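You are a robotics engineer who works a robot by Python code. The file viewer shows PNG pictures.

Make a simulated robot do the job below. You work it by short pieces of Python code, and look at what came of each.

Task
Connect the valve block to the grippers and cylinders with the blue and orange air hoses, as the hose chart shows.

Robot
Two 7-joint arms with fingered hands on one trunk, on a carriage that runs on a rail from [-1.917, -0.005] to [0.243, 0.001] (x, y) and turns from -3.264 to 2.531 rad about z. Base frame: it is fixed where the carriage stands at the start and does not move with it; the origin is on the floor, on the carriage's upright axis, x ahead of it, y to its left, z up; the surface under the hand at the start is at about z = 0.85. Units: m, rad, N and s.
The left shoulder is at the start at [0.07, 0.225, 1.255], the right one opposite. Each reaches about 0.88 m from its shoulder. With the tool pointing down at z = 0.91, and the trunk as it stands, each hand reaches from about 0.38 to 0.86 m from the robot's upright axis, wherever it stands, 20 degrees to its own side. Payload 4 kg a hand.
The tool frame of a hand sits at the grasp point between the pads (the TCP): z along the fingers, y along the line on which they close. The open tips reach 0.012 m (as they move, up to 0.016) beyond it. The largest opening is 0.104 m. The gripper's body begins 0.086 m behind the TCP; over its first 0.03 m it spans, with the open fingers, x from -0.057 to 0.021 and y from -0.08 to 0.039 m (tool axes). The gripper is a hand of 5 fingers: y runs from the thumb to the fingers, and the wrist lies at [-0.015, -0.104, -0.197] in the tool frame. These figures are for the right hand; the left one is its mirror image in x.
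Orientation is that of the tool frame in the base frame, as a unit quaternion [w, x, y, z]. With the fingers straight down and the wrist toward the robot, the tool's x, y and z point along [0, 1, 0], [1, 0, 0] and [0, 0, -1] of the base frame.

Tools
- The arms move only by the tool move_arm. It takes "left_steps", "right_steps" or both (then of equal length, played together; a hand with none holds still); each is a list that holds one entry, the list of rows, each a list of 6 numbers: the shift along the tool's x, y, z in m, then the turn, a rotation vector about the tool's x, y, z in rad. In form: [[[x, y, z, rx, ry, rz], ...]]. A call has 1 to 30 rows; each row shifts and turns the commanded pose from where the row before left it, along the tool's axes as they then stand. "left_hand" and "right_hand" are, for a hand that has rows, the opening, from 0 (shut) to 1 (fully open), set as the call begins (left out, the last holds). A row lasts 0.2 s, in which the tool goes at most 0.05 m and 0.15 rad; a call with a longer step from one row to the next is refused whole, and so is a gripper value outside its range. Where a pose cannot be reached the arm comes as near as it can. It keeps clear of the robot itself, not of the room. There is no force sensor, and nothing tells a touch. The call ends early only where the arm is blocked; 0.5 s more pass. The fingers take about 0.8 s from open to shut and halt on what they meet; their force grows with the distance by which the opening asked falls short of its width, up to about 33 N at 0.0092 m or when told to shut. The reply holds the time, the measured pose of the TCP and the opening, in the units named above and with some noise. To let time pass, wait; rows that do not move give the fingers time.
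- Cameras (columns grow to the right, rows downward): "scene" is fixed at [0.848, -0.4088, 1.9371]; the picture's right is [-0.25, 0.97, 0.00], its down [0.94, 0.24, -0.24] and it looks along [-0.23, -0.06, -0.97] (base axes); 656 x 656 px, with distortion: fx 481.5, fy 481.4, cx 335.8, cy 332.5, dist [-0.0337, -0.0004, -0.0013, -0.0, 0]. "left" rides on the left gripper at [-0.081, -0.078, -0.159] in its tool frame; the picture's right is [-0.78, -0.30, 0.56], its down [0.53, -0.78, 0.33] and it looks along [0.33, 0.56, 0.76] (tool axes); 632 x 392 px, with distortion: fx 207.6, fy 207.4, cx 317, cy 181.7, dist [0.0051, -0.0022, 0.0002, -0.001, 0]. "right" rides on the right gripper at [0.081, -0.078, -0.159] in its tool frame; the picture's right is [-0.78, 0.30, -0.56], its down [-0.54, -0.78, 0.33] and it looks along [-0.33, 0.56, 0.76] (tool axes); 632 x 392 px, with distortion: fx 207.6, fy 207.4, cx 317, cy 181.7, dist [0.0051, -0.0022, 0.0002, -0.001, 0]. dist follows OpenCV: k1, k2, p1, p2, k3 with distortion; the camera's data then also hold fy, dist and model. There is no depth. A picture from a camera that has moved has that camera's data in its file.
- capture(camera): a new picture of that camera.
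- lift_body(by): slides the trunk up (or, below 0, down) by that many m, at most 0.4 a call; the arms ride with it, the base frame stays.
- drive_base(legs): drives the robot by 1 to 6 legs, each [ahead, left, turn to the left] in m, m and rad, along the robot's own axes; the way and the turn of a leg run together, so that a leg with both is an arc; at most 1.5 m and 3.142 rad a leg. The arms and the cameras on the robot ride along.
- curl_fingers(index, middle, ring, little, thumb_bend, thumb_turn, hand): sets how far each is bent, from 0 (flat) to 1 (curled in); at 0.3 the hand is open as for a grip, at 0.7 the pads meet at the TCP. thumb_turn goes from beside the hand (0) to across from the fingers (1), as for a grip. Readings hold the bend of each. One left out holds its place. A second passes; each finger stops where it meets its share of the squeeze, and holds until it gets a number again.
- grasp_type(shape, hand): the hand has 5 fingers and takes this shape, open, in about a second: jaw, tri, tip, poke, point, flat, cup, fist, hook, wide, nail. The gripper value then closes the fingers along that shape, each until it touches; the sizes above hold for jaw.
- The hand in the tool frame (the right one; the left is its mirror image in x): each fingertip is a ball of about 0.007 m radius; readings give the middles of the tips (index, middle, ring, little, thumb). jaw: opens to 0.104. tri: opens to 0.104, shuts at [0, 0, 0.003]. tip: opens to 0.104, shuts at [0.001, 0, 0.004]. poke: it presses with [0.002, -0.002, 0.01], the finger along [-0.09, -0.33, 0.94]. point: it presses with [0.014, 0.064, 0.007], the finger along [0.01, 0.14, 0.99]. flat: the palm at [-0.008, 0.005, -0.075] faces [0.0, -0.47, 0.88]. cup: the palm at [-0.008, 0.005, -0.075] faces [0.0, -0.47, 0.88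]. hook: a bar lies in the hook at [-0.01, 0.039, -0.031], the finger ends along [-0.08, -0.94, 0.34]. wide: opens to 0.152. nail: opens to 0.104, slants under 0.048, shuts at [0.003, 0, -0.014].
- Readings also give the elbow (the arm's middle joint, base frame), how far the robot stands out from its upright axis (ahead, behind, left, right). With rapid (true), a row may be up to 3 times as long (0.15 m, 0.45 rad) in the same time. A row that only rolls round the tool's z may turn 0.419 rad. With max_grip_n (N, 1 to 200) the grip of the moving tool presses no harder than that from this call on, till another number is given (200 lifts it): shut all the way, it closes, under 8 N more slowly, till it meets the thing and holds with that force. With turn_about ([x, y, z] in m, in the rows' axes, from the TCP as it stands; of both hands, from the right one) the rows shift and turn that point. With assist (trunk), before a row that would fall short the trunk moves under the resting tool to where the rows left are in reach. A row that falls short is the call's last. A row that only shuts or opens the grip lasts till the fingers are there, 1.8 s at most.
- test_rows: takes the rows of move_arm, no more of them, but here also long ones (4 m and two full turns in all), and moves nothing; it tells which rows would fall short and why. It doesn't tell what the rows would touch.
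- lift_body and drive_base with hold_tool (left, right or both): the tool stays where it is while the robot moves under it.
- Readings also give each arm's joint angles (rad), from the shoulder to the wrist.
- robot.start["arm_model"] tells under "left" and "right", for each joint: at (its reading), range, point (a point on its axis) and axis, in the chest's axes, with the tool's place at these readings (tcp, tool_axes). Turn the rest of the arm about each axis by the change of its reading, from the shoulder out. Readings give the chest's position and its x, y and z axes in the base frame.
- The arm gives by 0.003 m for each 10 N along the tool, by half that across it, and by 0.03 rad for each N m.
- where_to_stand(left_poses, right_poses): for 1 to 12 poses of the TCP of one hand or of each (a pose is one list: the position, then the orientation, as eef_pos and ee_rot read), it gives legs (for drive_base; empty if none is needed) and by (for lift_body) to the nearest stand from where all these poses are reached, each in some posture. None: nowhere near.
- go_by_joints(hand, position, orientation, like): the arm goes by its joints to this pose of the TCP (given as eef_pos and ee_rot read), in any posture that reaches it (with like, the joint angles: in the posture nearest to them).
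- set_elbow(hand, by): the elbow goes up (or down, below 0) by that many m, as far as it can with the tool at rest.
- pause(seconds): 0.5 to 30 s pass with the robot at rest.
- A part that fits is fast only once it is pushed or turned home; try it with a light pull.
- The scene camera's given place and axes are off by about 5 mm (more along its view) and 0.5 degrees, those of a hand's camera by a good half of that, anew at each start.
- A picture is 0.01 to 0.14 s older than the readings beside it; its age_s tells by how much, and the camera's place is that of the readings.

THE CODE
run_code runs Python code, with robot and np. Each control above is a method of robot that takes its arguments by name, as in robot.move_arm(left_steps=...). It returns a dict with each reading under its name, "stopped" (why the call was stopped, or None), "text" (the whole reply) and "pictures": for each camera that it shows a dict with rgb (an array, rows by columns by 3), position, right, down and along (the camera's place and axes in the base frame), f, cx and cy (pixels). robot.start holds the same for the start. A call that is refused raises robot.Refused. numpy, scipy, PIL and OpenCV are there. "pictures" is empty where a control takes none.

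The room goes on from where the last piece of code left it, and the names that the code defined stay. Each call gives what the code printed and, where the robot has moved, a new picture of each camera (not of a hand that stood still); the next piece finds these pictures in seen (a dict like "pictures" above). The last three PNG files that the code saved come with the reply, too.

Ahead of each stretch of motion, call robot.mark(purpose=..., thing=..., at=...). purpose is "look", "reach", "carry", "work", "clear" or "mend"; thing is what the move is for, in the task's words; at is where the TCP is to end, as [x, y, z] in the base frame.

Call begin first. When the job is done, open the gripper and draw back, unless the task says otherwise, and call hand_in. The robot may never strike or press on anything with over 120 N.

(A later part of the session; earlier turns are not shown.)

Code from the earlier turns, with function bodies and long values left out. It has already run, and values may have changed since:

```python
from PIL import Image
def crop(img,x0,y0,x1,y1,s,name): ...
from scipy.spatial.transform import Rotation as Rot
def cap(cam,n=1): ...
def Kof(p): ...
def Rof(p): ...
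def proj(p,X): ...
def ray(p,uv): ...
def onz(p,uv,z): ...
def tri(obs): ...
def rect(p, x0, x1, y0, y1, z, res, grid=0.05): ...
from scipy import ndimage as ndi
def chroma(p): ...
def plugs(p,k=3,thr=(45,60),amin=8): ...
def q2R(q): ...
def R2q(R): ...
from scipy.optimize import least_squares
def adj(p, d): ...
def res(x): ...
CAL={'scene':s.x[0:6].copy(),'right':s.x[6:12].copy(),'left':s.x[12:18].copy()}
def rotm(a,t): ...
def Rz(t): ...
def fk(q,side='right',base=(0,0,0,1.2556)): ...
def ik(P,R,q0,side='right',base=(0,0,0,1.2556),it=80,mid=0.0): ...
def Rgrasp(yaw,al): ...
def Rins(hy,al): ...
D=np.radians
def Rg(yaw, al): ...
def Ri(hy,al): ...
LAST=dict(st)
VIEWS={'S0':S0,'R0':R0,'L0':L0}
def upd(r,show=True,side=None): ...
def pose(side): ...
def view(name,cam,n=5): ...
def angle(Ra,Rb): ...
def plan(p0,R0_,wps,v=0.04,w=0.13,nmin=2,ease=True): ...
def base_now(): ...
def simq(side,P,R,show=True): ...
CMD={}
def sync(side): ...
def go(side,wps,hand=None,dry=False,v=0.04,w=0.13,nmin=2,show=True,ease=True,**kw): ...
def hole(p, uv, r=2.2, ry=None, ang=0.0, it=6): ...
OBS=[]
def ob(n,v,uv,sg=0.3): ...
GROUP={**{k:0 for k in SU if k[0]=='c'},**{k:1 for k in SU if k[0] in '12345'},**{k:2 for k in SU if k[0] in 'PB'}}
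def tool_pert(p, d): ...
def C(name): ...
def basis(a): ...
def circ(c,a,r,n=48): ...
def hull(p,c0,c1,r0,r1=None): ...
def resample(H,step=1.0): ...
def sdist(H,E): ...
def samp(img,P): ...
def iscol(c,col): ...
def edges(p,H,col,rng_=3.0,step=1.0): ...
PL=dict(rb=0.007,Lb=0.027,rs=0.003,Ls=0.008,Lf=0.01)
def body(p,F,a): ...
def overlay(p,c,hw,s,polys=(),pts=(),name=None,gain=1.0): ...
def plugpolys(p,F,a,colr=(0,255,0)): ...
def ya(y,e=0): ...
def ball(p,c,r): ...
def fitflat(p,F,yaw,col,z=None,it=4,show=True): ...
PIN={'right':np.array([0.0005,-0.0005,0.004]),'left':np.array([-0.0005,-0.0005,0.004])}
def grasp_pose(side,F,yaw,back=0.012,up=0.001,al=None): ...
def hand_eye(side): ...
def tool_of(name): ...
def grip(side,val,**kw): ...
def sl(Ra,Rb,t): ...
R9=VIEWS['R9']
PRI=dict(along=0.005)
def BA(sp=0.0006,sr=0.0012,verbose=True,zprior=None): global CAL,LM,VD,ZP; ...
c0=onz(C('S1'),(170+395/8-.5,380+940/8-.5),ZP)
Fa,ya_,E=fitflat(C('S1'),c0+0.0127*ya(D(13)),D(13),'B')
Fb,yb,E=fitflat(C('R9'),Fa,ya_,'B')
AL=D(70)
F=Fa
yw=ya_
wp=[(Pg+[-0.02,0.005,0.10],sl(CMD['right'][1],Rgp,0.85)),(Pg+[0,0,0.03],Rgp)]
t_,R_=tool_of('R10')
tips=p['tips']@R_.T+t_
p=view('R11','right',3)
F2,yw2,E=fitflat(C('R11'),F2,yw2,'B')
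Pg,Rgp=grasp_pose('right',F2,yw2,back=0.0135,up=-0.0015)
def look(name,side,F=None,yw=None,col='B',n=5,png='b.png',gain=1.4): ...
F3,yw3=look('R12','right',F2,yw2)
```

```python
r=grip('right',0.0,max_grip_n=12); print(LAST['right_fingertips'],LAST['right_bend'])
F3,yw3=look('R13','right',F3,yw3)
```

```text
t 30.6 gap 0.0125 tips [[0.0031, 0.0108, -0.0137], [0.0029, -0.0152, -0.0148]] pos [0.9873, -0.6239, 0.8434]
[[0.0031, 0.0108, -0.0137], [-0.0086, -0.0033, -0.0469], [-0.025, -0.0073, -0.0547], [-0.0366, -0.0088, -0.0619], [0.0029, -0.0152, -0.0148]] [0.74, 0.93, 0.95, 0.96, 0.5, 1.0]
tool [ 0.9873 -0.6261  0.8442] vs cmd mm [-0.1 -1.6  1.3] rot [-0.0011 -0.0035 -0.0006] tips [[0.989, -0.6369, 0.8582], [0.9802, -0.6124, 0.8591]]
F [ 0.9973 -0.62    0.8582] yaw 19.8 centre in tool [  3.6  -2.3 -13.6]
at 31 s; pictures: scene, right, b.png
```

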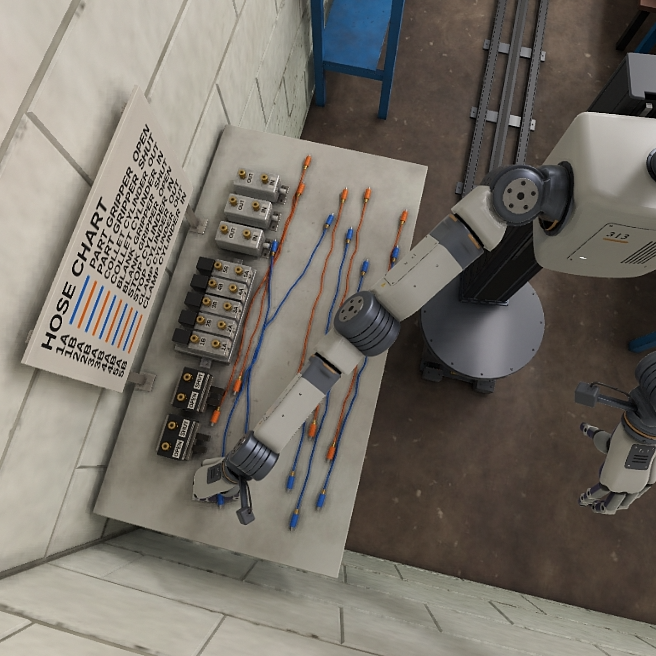

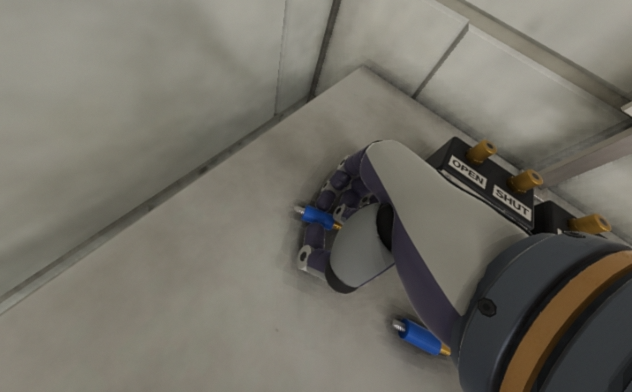

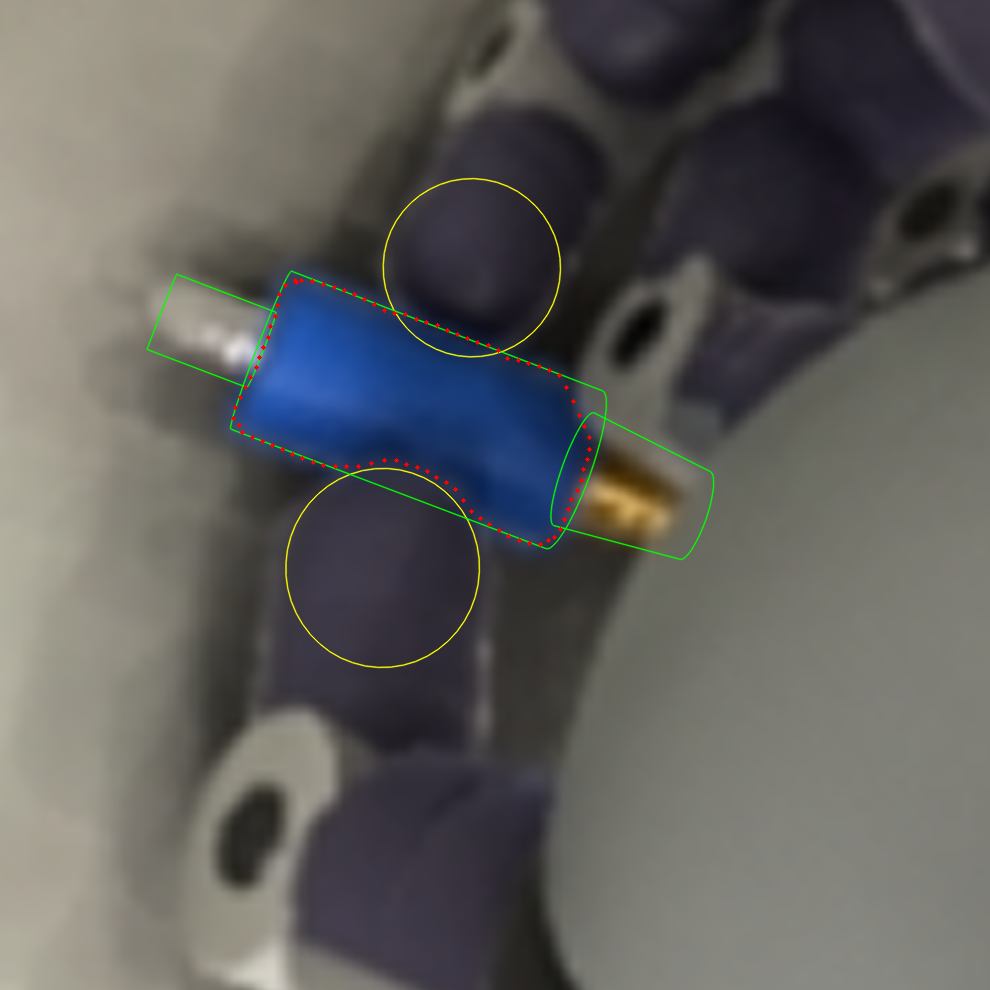

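```python
def inhand(name,side,col,x0=None,png='b.png',gain=1.3,show=True):
    # plug pose in the tool frame: centre (x,y,z), slant alpha, skew toward y
    p=C(name); t_,R_=tool_of(name); sg=1 if side=='right' else -1; tp=p['tips'][[0,4]]
    if x0 is None: x0=np.r_[sg*0.0035,-0.002,-0.0136,AL,0]
    x0=np.array(x0,float); x=x0.copy()
    def Fa(x):
        a=np.array([sg*np.sin(x[3])*np.cos(x[4]),np.sin(x[4]),np.cos(x[3])*np.cos(x[4])]); return x[:3]+a*PL['Lb']/2,a
    def f(x):
        F,a=Fa(x); return body(p,R_@F+t_,R_@a)
    for i in range(5):
        E,O=edges(p,f(x),col,rng_=4 if i<2 else 2.5)
        if len(E)<5: print('no plug seen'); break
        # leave out edge points against the dark pads
        sd=lambda x:sdist(f(x),E)
        x=least_squares(lambda x:np.r_[sd(x)/0.25,(x[:3]-x0[:3])/[0.004,0.0015,0.001],(x[3]-x0[3])/0.3,(x[4]-x0[4])/0.04],x,x_scale=[1e-3]*3+[.05,.05],loss='cauchy',f_scale=1.5).x
    F,a=Fa(x)
    if show: print(name,'centre',(x[:3]*1e3).round(1),'alpha %.1f skew %.1f'%tuple(np.degrees(x[3:])),'tips',(tp*1e3).round(1).tolist(),'gap',LAST[side+'_finger_gap'],'axis in base',(R_@a).round(3))
    im=overlay(p,(325 if side=='right' else 309,220),45,9,plugpolys(p,R_@F+t_,R_@a),[(E,(255,0,0))],name=png,gain=gain)
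    return x,F,a,im
robot.mark(purpose='carry',thing='blue hose 1A - PART GRIPPER OPEN, gripper end',at=[0.80,-0.75,0.95])
x13,_,_,im0=inhand('R13','right','B')
Rg0=CMD['right'][1]; P0=CMD['right'][0]; Rins1=Ri(D(-75),AL)
wp=[(P0+[0,0,0.02],Rg0),([0.965,-0.615,0.95],sl(Rg0,Rins1,0.25))]
r=go('right',wp,v=0.02,hand=0.0,max_grip_n=20)
view('R14','right',5); x14,_,_,im1=inhand('R14','right','B',x13)
Image.fromarray(np.hstack([im0,im1])).save('b.png')
```

```text
R13 centre [  2.9  -1.5 -12. ] alpha 66.8 skew -0.2 tips [[3.1, 10.8, -13.7], [2.9, -15.2, -14.8]] gap 0.0125 axis in base [ 0.946  0.32  -0.053]
right t 33.1 pos [ 0.9657 -0.6146  0.9505] err mm [0.7 0.4 0.5] rot err [ 0.0013  0.0041 -0.0009] gap 0.0069 elbow [0.5519, -0.4485, 1.0637] q [0.87, 0.92, -0.38, 0.96, 0.25, -1.15, 0.85]
R14 centre [-0.4  1.3 -5.7] alpha 74.7 skew -0.8 tips [[3.6, 8.4, -14.1], [3.4, -13.3, -16.4]] gap 0.0069 axis in base [ 0.79   0.552 -0.266]
at 34 s; pictures: scene, right, b.png
```

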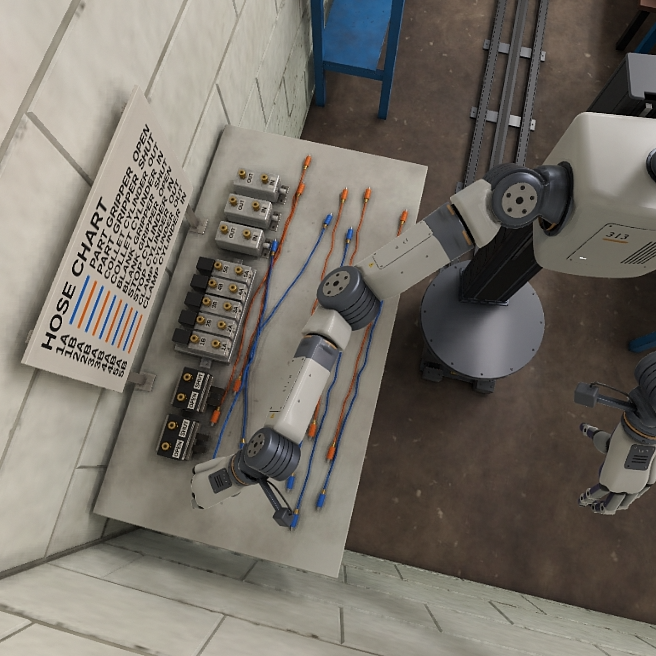

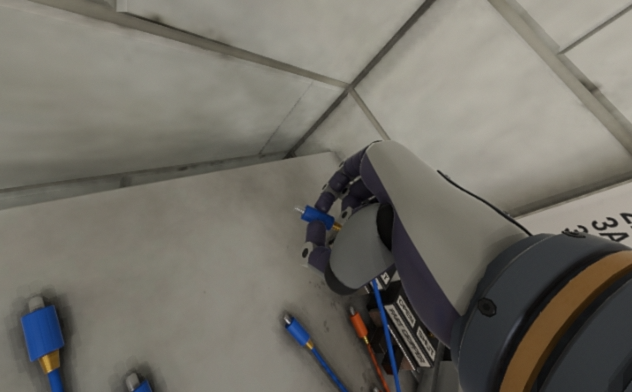

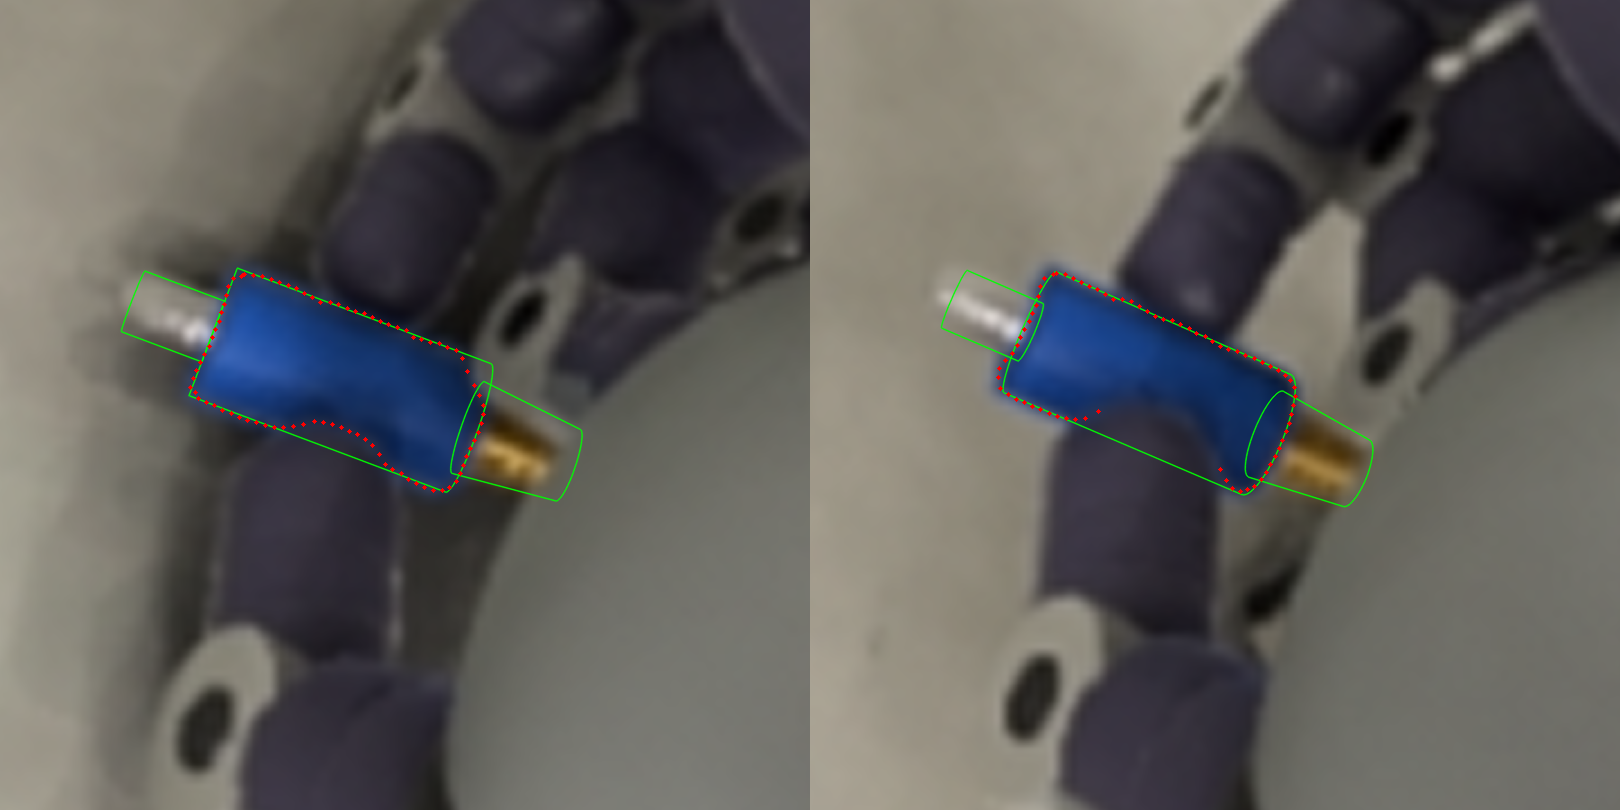

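```python
wp=[([0.90,-0.62,1.01],sl(Rg0,Rins1,0.62))]
r=go('right',wp,v=0.025,w=0.12)
view('R15','right',5); x15,_,_,im2=inhand('R15','right','B',x13)
Image.fromarray(np.hstack([im1,im2])).save('b.png')
```

```text
right t 38.2 pos [ 0.9007 -0.6178  1.0095] err mm [ 0.7  2.2 -0.5] rot err [ 0.0005 -0.0006  0.0012] gap 0.007 elbow [0.4725, -0.514, 1.0986] q [0.63, 1.23, -0.49, 1.45, 0.27, -1.16, 0.5]
R15 centre [ 1.6 -0.7 -8.4] alpha 70.2 skew 7.1 tips [[3.6, 8.4, -14.1], [3.4, -13.3, -16.4]] gap 0.007 axis in base [ 0.503  0.419 -0.756]
at 39 s; pictures: scene, right, b.png
```

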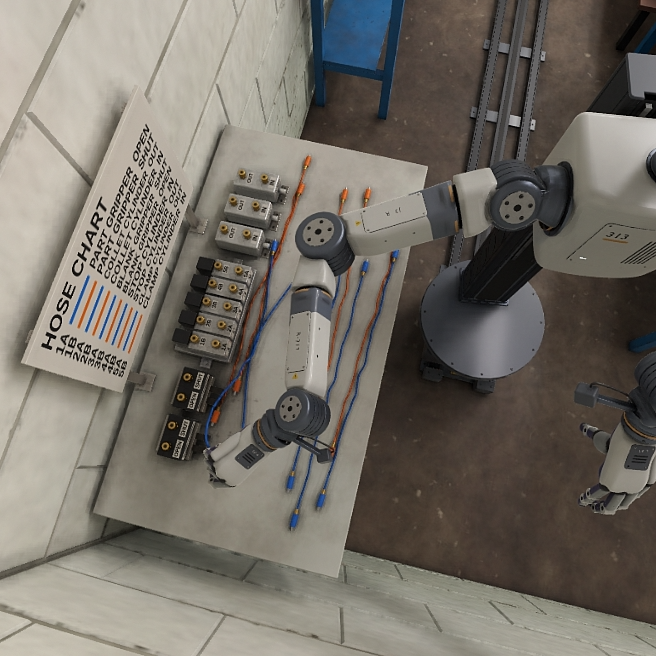

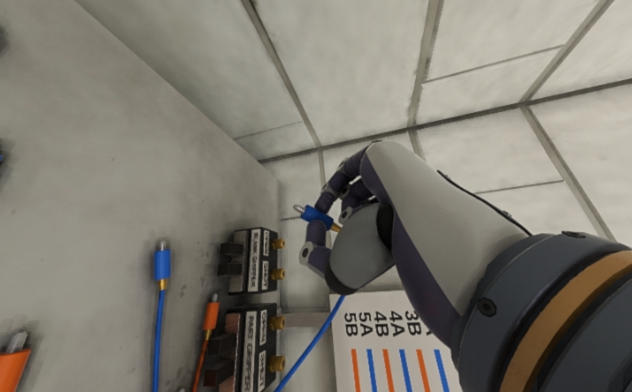

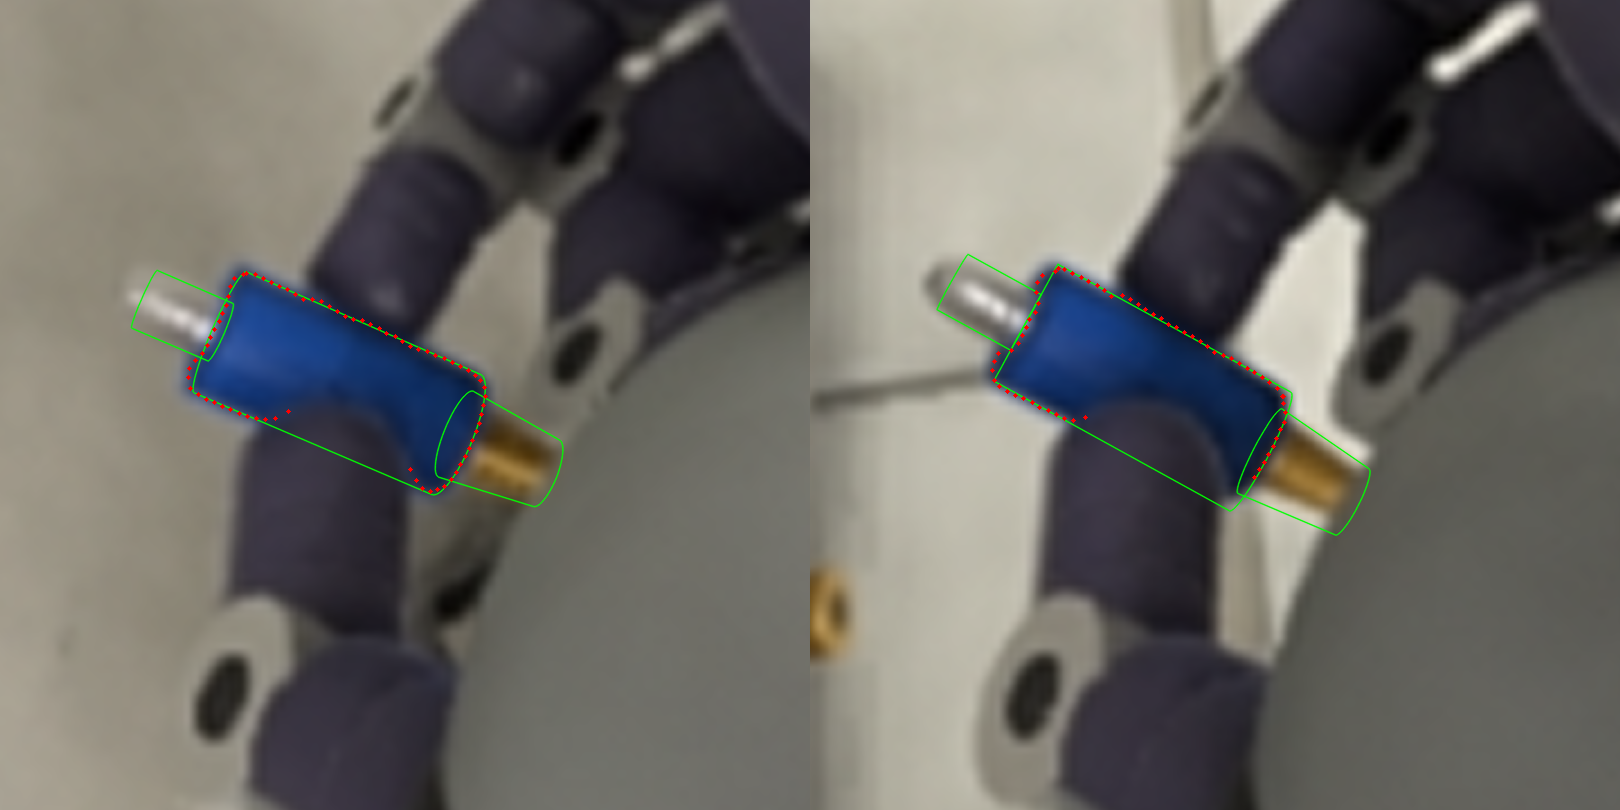

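```python
p=view('S2','scene',10)
Image.fromarray(rect(C('S2'),0.25,1.02,-0.80,-0.50,0.856,0.0005,0.05)).save('a.png')
def samp(img,P): return np.stack([ndi.map_coordinates(img[...,c],[P[...,1],P[...,0]],order=3,mode='nearest') for c in range(3)],-1)
def prof(name,F,a,side='right'):
    p=C(name); t_,R_=tool_of(name); U=proj(p,np.array([R_@(F-0.004*a)+t_,R_@(F-0.006*a)+t_])); d=U[1]-U[0]; d/=np.linalg.norm(d); n=np.array([-d[1],d[0]])
    ts=np.arange(-13,13.1,1); return samp(p['rgbf'],U[0]+ts[:,None]*n).round(0).astype(int)
for nm,x in (('R13',x13),('R15',x15)):
    a=np.array([np.sin(x[3])*np.cos(x[4]),np.sin(x[4]),np.cos(x[3])*np.cos(x[4])]); print(nm); print(prof(nm,x[:3]+a*PL['Lb']/2,a).T)
```

```text
R13
[[ 33  31  30  28  27  32  30  23  21  21  22  24  28  33  38  40  34  25
   21  21  29  35  36  39  40  41  42]
 [ 32  30  29  27  29  40  47  47  50  54  57  60  64  68  71  72  67  57
   51  48  48  45  38  38  39  40  41]
 [ 28  27  26  26  34  57  78  90 102 111 118 123 128 131 134 135 128 117
  109  97  86  66  45  37  36  37  38]]
R15
[[157 156 155 157 156 121  55  22  20  21  22  24  28  31  32  27  20  16
   15  15  40 102 144 149 150 149 149]
 [155 155 153 155 156 126  68  45  48  51  52  52  54  56  55  51  43  41
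   38  34  53 107 144 148 147 147 147]
 [145 145 144 146 151 133  93  86 100 107 107 107 106 106 104  98  90  86
   81  72  78 117 141 138 136 136 136]]
at 39 s; pictures: a.png
```

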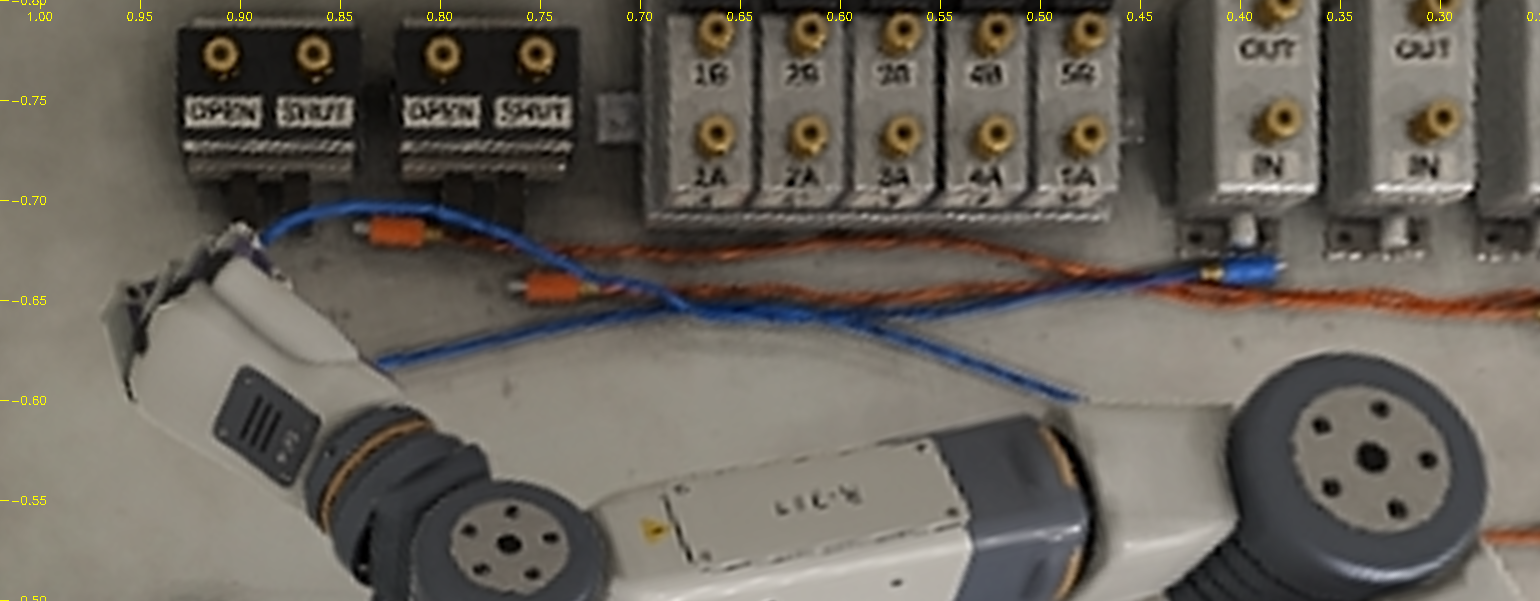

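```python
robot.mark(purpose='work',thing='draw blue hose 1A out from under its neighbour',at=[0.95,-0.52,1.20])
wp=[([0.95,-0.52,1.20],None)]
go('right',wp,dry=True)
r=go('right',wp,v=0.025,hand=0.0,max_grip_n=25)
view('R16','right',5); x16,_,_,im3=inhand('R16','right','B',x13)
Image.fromarray(np.hstack([im2,im3])).save('b.png')
p=view('S3','scene',6)
Image.fromarray(rect(C('S3'),0.25,1.02,-0.80,-0.45,0.856,0.0005,0.05)).save('a.png')
```

```text
7 rows
sim q [ 1.28  0.93 -0.62  1.35  0.18 -1.56  0.15] margin 0.45 err 0.0000 min elbow z 1.101
every row is in reach
right fingertips at the last pose, as now bent (base frame): [[0.96, -0.51, 1.211], [0.942, -0.486, 1.249], [0.932, -0.494, 1.262], [0.927, -0.499, 1.273], [0.939, -0.503, 1.207]]
right t 41.1 pos [ 0.9501 -0.5178  1.1997] err mm [ 0.1  2.2 -0.3] rot err [-0.0031 -0.0003  0.0004] gap 0.0062 elbow [0.5875, -0.4412, 1.1372] q [1.28, 0.92, -0.59, 1.35, 0.16, -1.57, 0.13]
R16 centre [ 2.6 -1.5 -8.8] alpha 71.8 skew 10.1 tips [[3.6, 8.4, -14.1], [4.0, -12.6, -14.7]] gap 0.0062 axis in base [ 0.551  0.42  -0.721]
at 42 s; pictures: scene, right, b.png, a.png
```

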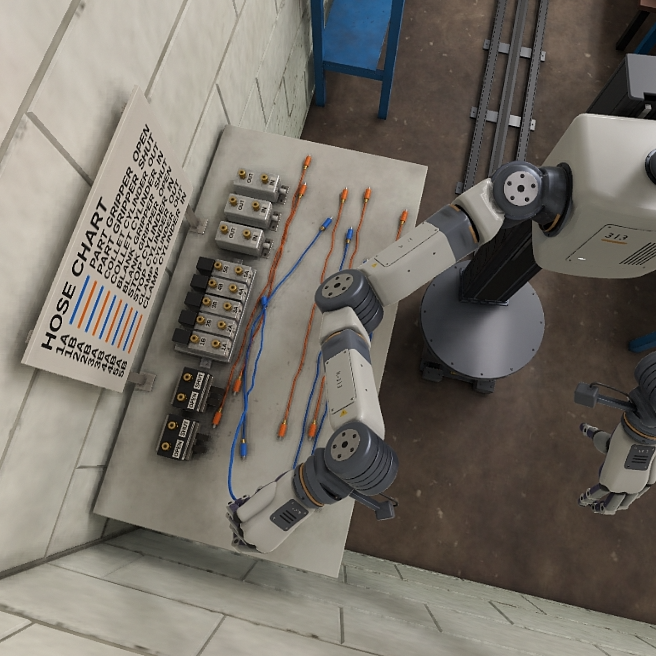

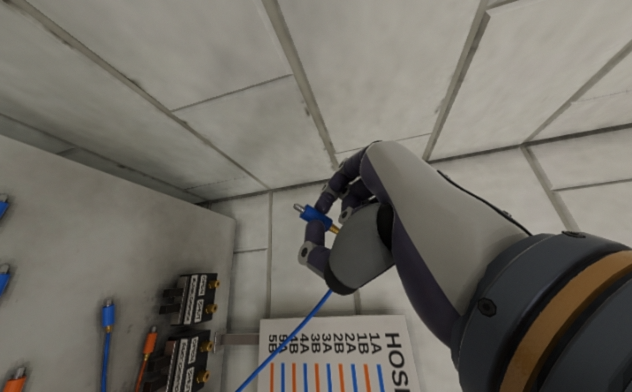

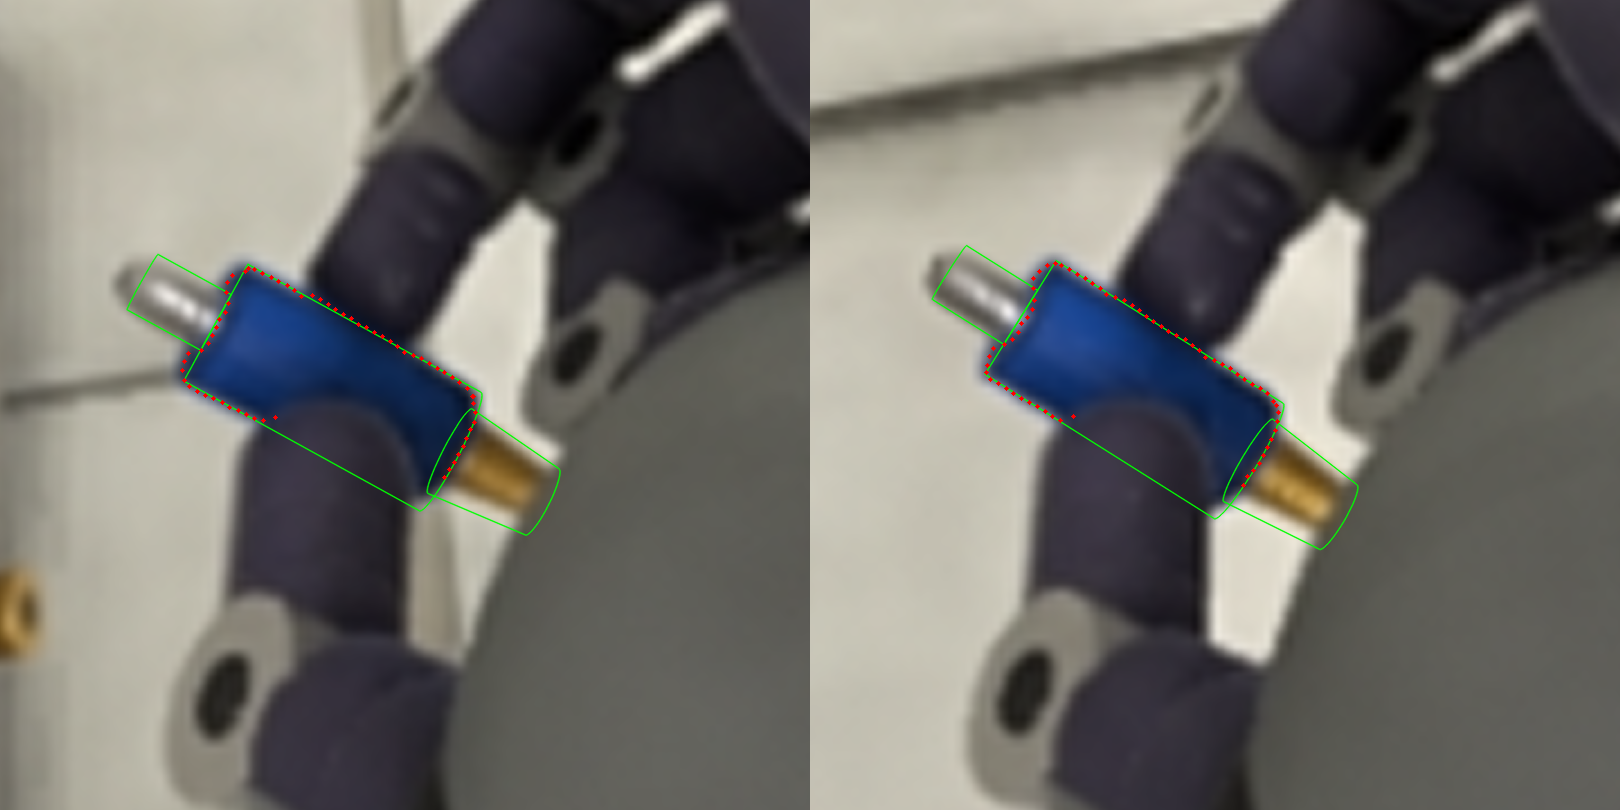

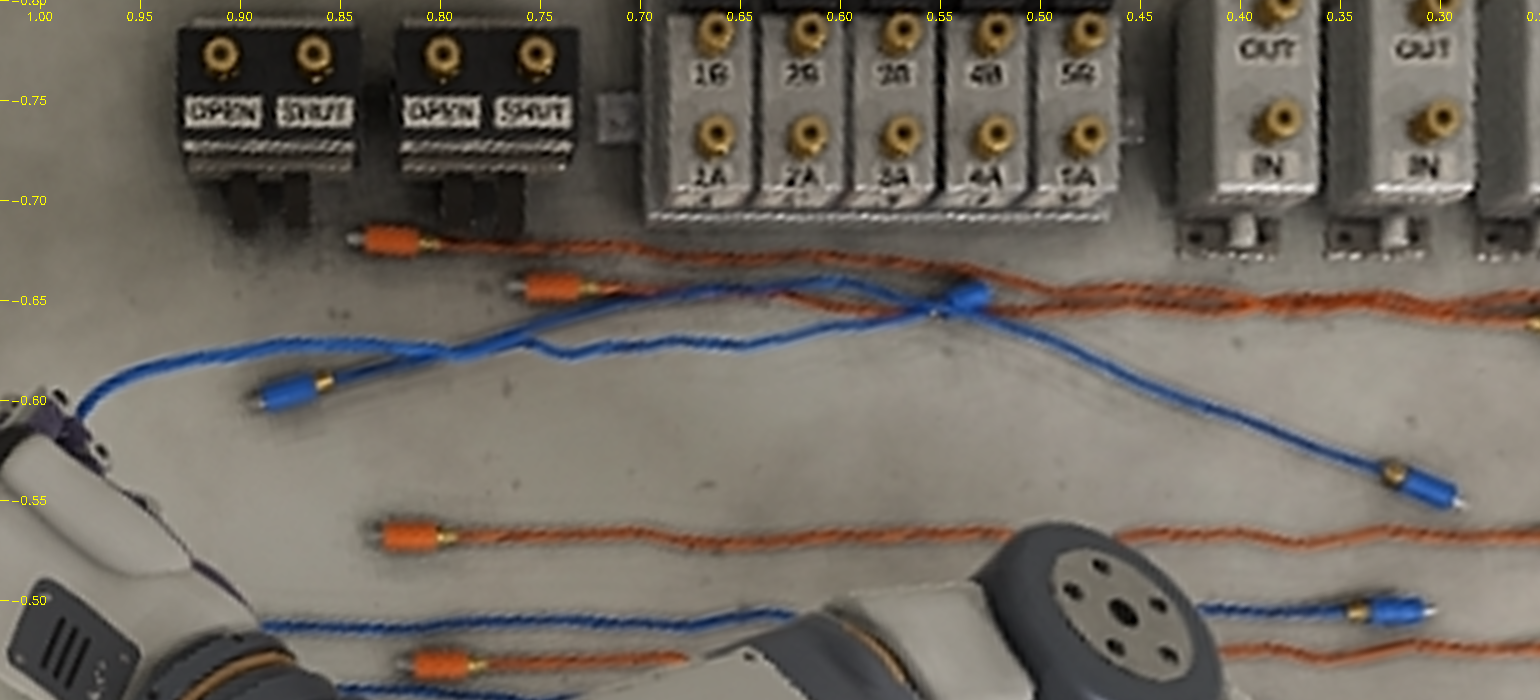

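```python
wp=[([0.98,-0.39,1.23],None)]
go('right',wp,dry=True)
r=go('right',wp,v=0.025)
view('R17','right',4); x17,_,_,im4=inhand('R17','right','B',x13)
Image.fromarray(np.hstack([im3,im4])).save('b.png')
p=view('S4','scene',5)
Image.fromarray(rect(C('S4'),0.25,1.02,-0.80,-0.45,0.856,0.0005,0.05)).save('a.png')
```

```text
5 rows
sim q [ 1.44  0.66 -0.73  1.27  0.04 -1.74  0.21] margin 0.27 err 0.0000 min elbow z 1.140
every row is in reach
right fingertips at the last pose, as now bent (base frame): [[0.99, -0.38, 1.241], [0.973, -0.356, 1.279], [0.963, -0.363, 1.292], [0.958, -0.369, 1.303], [0.97, -0.373, 1.235]]
right t 43.8 pos [ 0.9795 -0.3882  1.2316] err mm [-0.5  1.8  1.6] rot err [-0.0031 -0.0003  0.0004] gap 0.0062 elbow [0.6451, -0.3656, 1.1604] q [1.42, 0.64, -0.7, 1.28, 0.01, -1.74, 0.19]
R17 centre [ 2.6 -1.6 -8.9] alpha 71.8 skew 10.0 tips [[3.6, 8.4, -14.1], [4.0, -12.6, -14.7]] gap 0.0062 axis in base [ 0.549  0.42  -0.722]
at 44 s; pictures: scene, right, b.png, a.png
```

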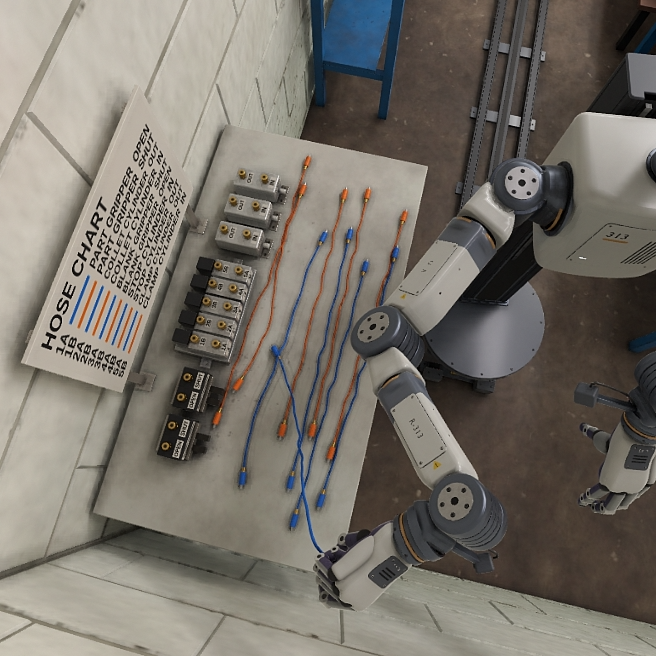

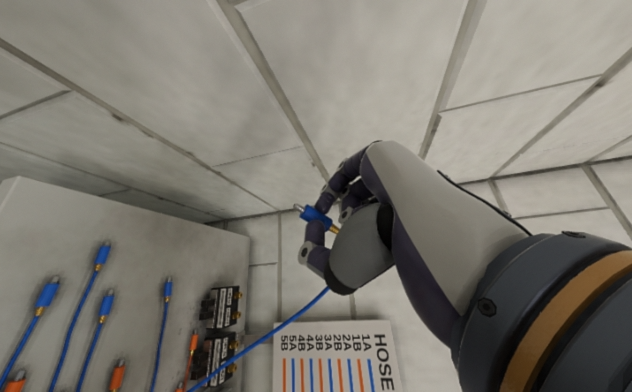

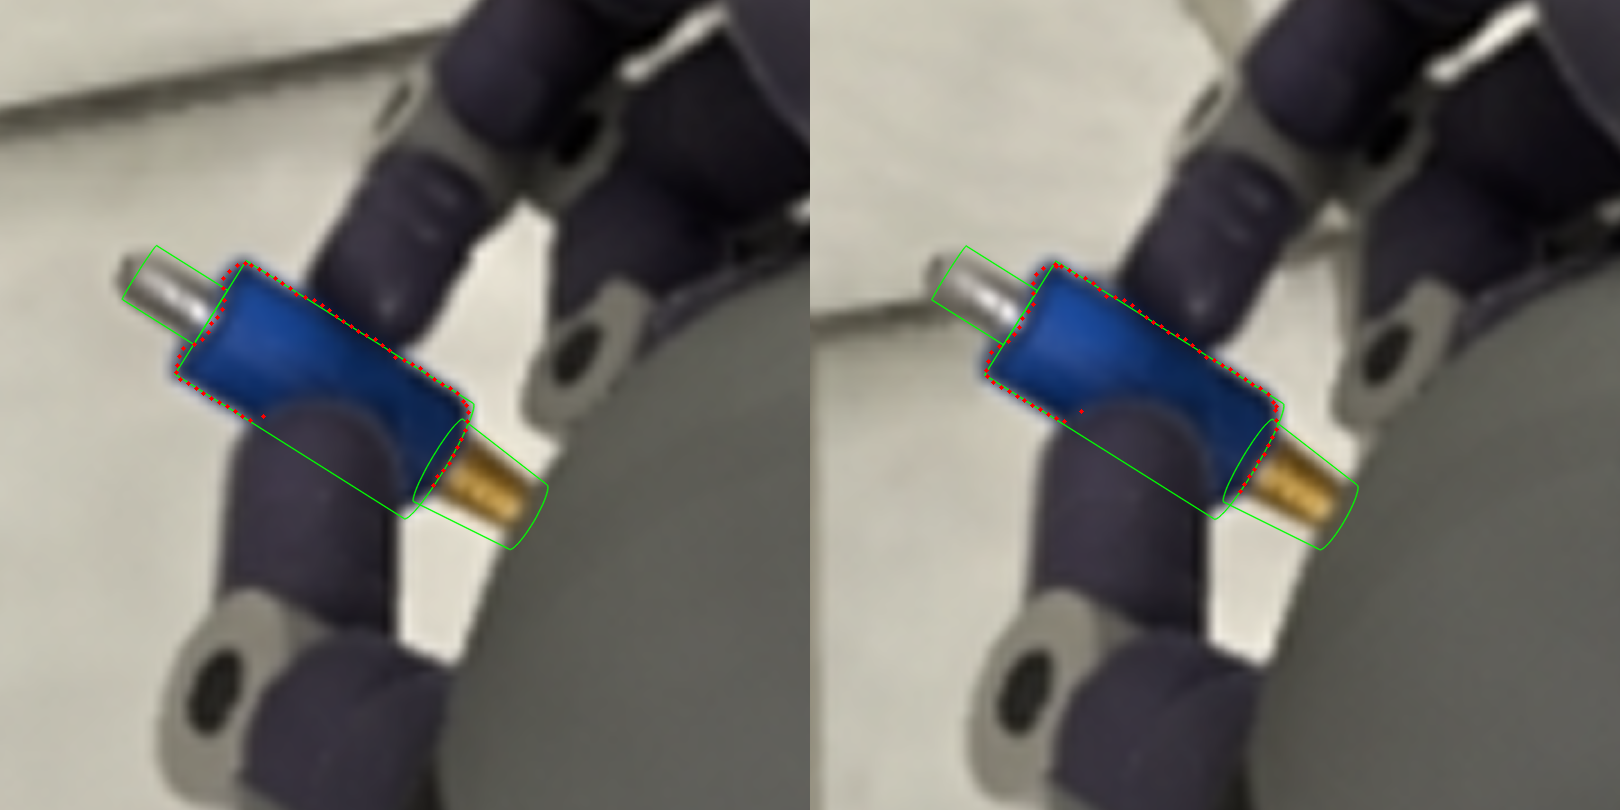

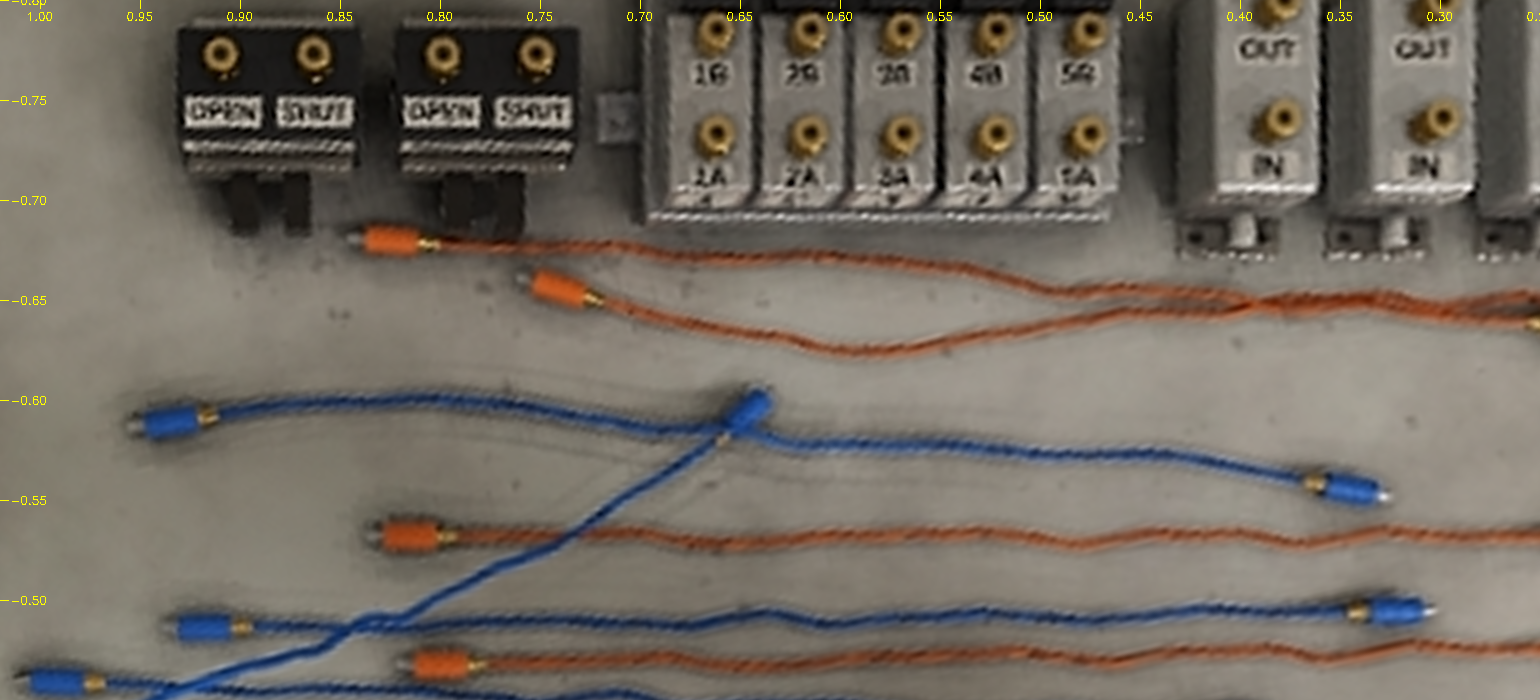

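```python
def Rfor(a,hy):
    # tool orientation that points the tool-frame axis a straight down, with the fingers heading hy
    a=a/np.linalg.norm(a); z=np.array([0,0,1.]); h=z-a*(a@z); h/=np.linalg.norm(h)
    A=np.c_[a,h,np.cross(a,h)]; dn=np.array([0,0,-1.]); H=np.array([np.cos(hy),np.sin(hy),0]); B=np.c_[dn,H,np.cross(dn,H)]
    return B@A.T
def axis_of(x,side):
    sg=1 if side=='right' else -1
    return np.array([sg*np.sin(x[3])*np.cos(x[4]),np.sin(x[4]),np.cos(x[3])*np.cos(x[4])])
Rtar=Rfor(axis_of(x17,'right'),D(-100)); Rn=CMD['right'][1]
wp=[([1.02,-0.55,1.22],sl(Rn,Rtar,0.12)),([1.0,-0.675,1.22],sl(Rn,Rtar,0.25))]
go('right',wp,dry=True)
go('right',wp+[([0.80,-0.73,0.99],Rtar),([0.80,-0.75,0.94],Rtar)],dry=True)
```

```text
9 rows
sim q [ 1.69  0.75 -0.71  0.38  0.09 -0.98 -0.3 ] margin 0.33 err 0.0000 min elbow z 1.163
every row is in reach
right fingertips at the last pose, as now bent (base frame): [[1.011, -0.663, 1.229], [0.998, -0.635, 1.265], [0.991, -0.641, 1.281], [0.987, -0.645, 1.293], [0.99, -0.658, 1.225]]
19 rows
sim q [ 0.55  1.43 -0.88  1.33  0.17 -0.99  0.24] margin 0.32 err 0.0000 min elbow z 1.142
every row is in reach
right fingertips at the last pose, as now bent (base frame): [[0.812, -0.736, 0.94], [0.81, -0.696, 0.966], [0.81, -0.696, 0.985], [0.813, -0.695, 0.998], [0.79, -0.732, 0.944]]
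at 44 s; pictures: scene
```

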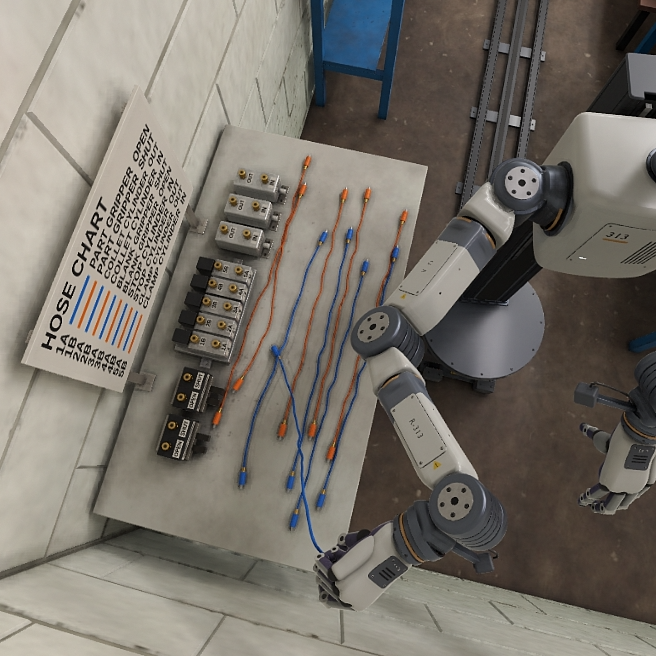

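```python
robot.mark(purpose='carry',thing='blue hose 1A - PART GRIPPER OPEN, gripper end',at=[0.80,-0.75,0.95])
wp=[([1.02,-0.55,1.23],sl(Rn,Rtar,0.12)),([1.0,-0.675,1.24],sl(Rn,Rtar,0.25))]
r=go('right',wp,v=0.03)
view('R18','right',4); x18,_,_,im5=inhand('R18','right','B',x13)
Image.fromarray(np.hstack([im4,im5])).save('b.png')
p=view('S5','scene',5)
Image.fromarray(rect(C('S5'),0.25,1.02,-0.80,-0.45,0.856,0.0005,0.05)).save('a.png')
```

```text
right t 47.5 pos [ 1.0003 -0.6717  1.2404] err mm [0.3 3.3 0.4] rot err [-0.0002 -0.0034 -0.0014] gap 0.0046 elbow [0.6279, -0.3696, 1.2721] q [1.85, 0.66, -0.8, 0.14, 0.1, -0.89, -0.33]
R18 centre [ 1.2 -1.  -7.3] alpha 70.2 skew 7.1 tips [[4.7, 7.7, -13.0], [3.4, -13.0, -15.0]] gap 0.0046 axis in base [ 0.379  0.325 -0.866]
at 48 s; pictures: scene, right, b.png, a.png
```

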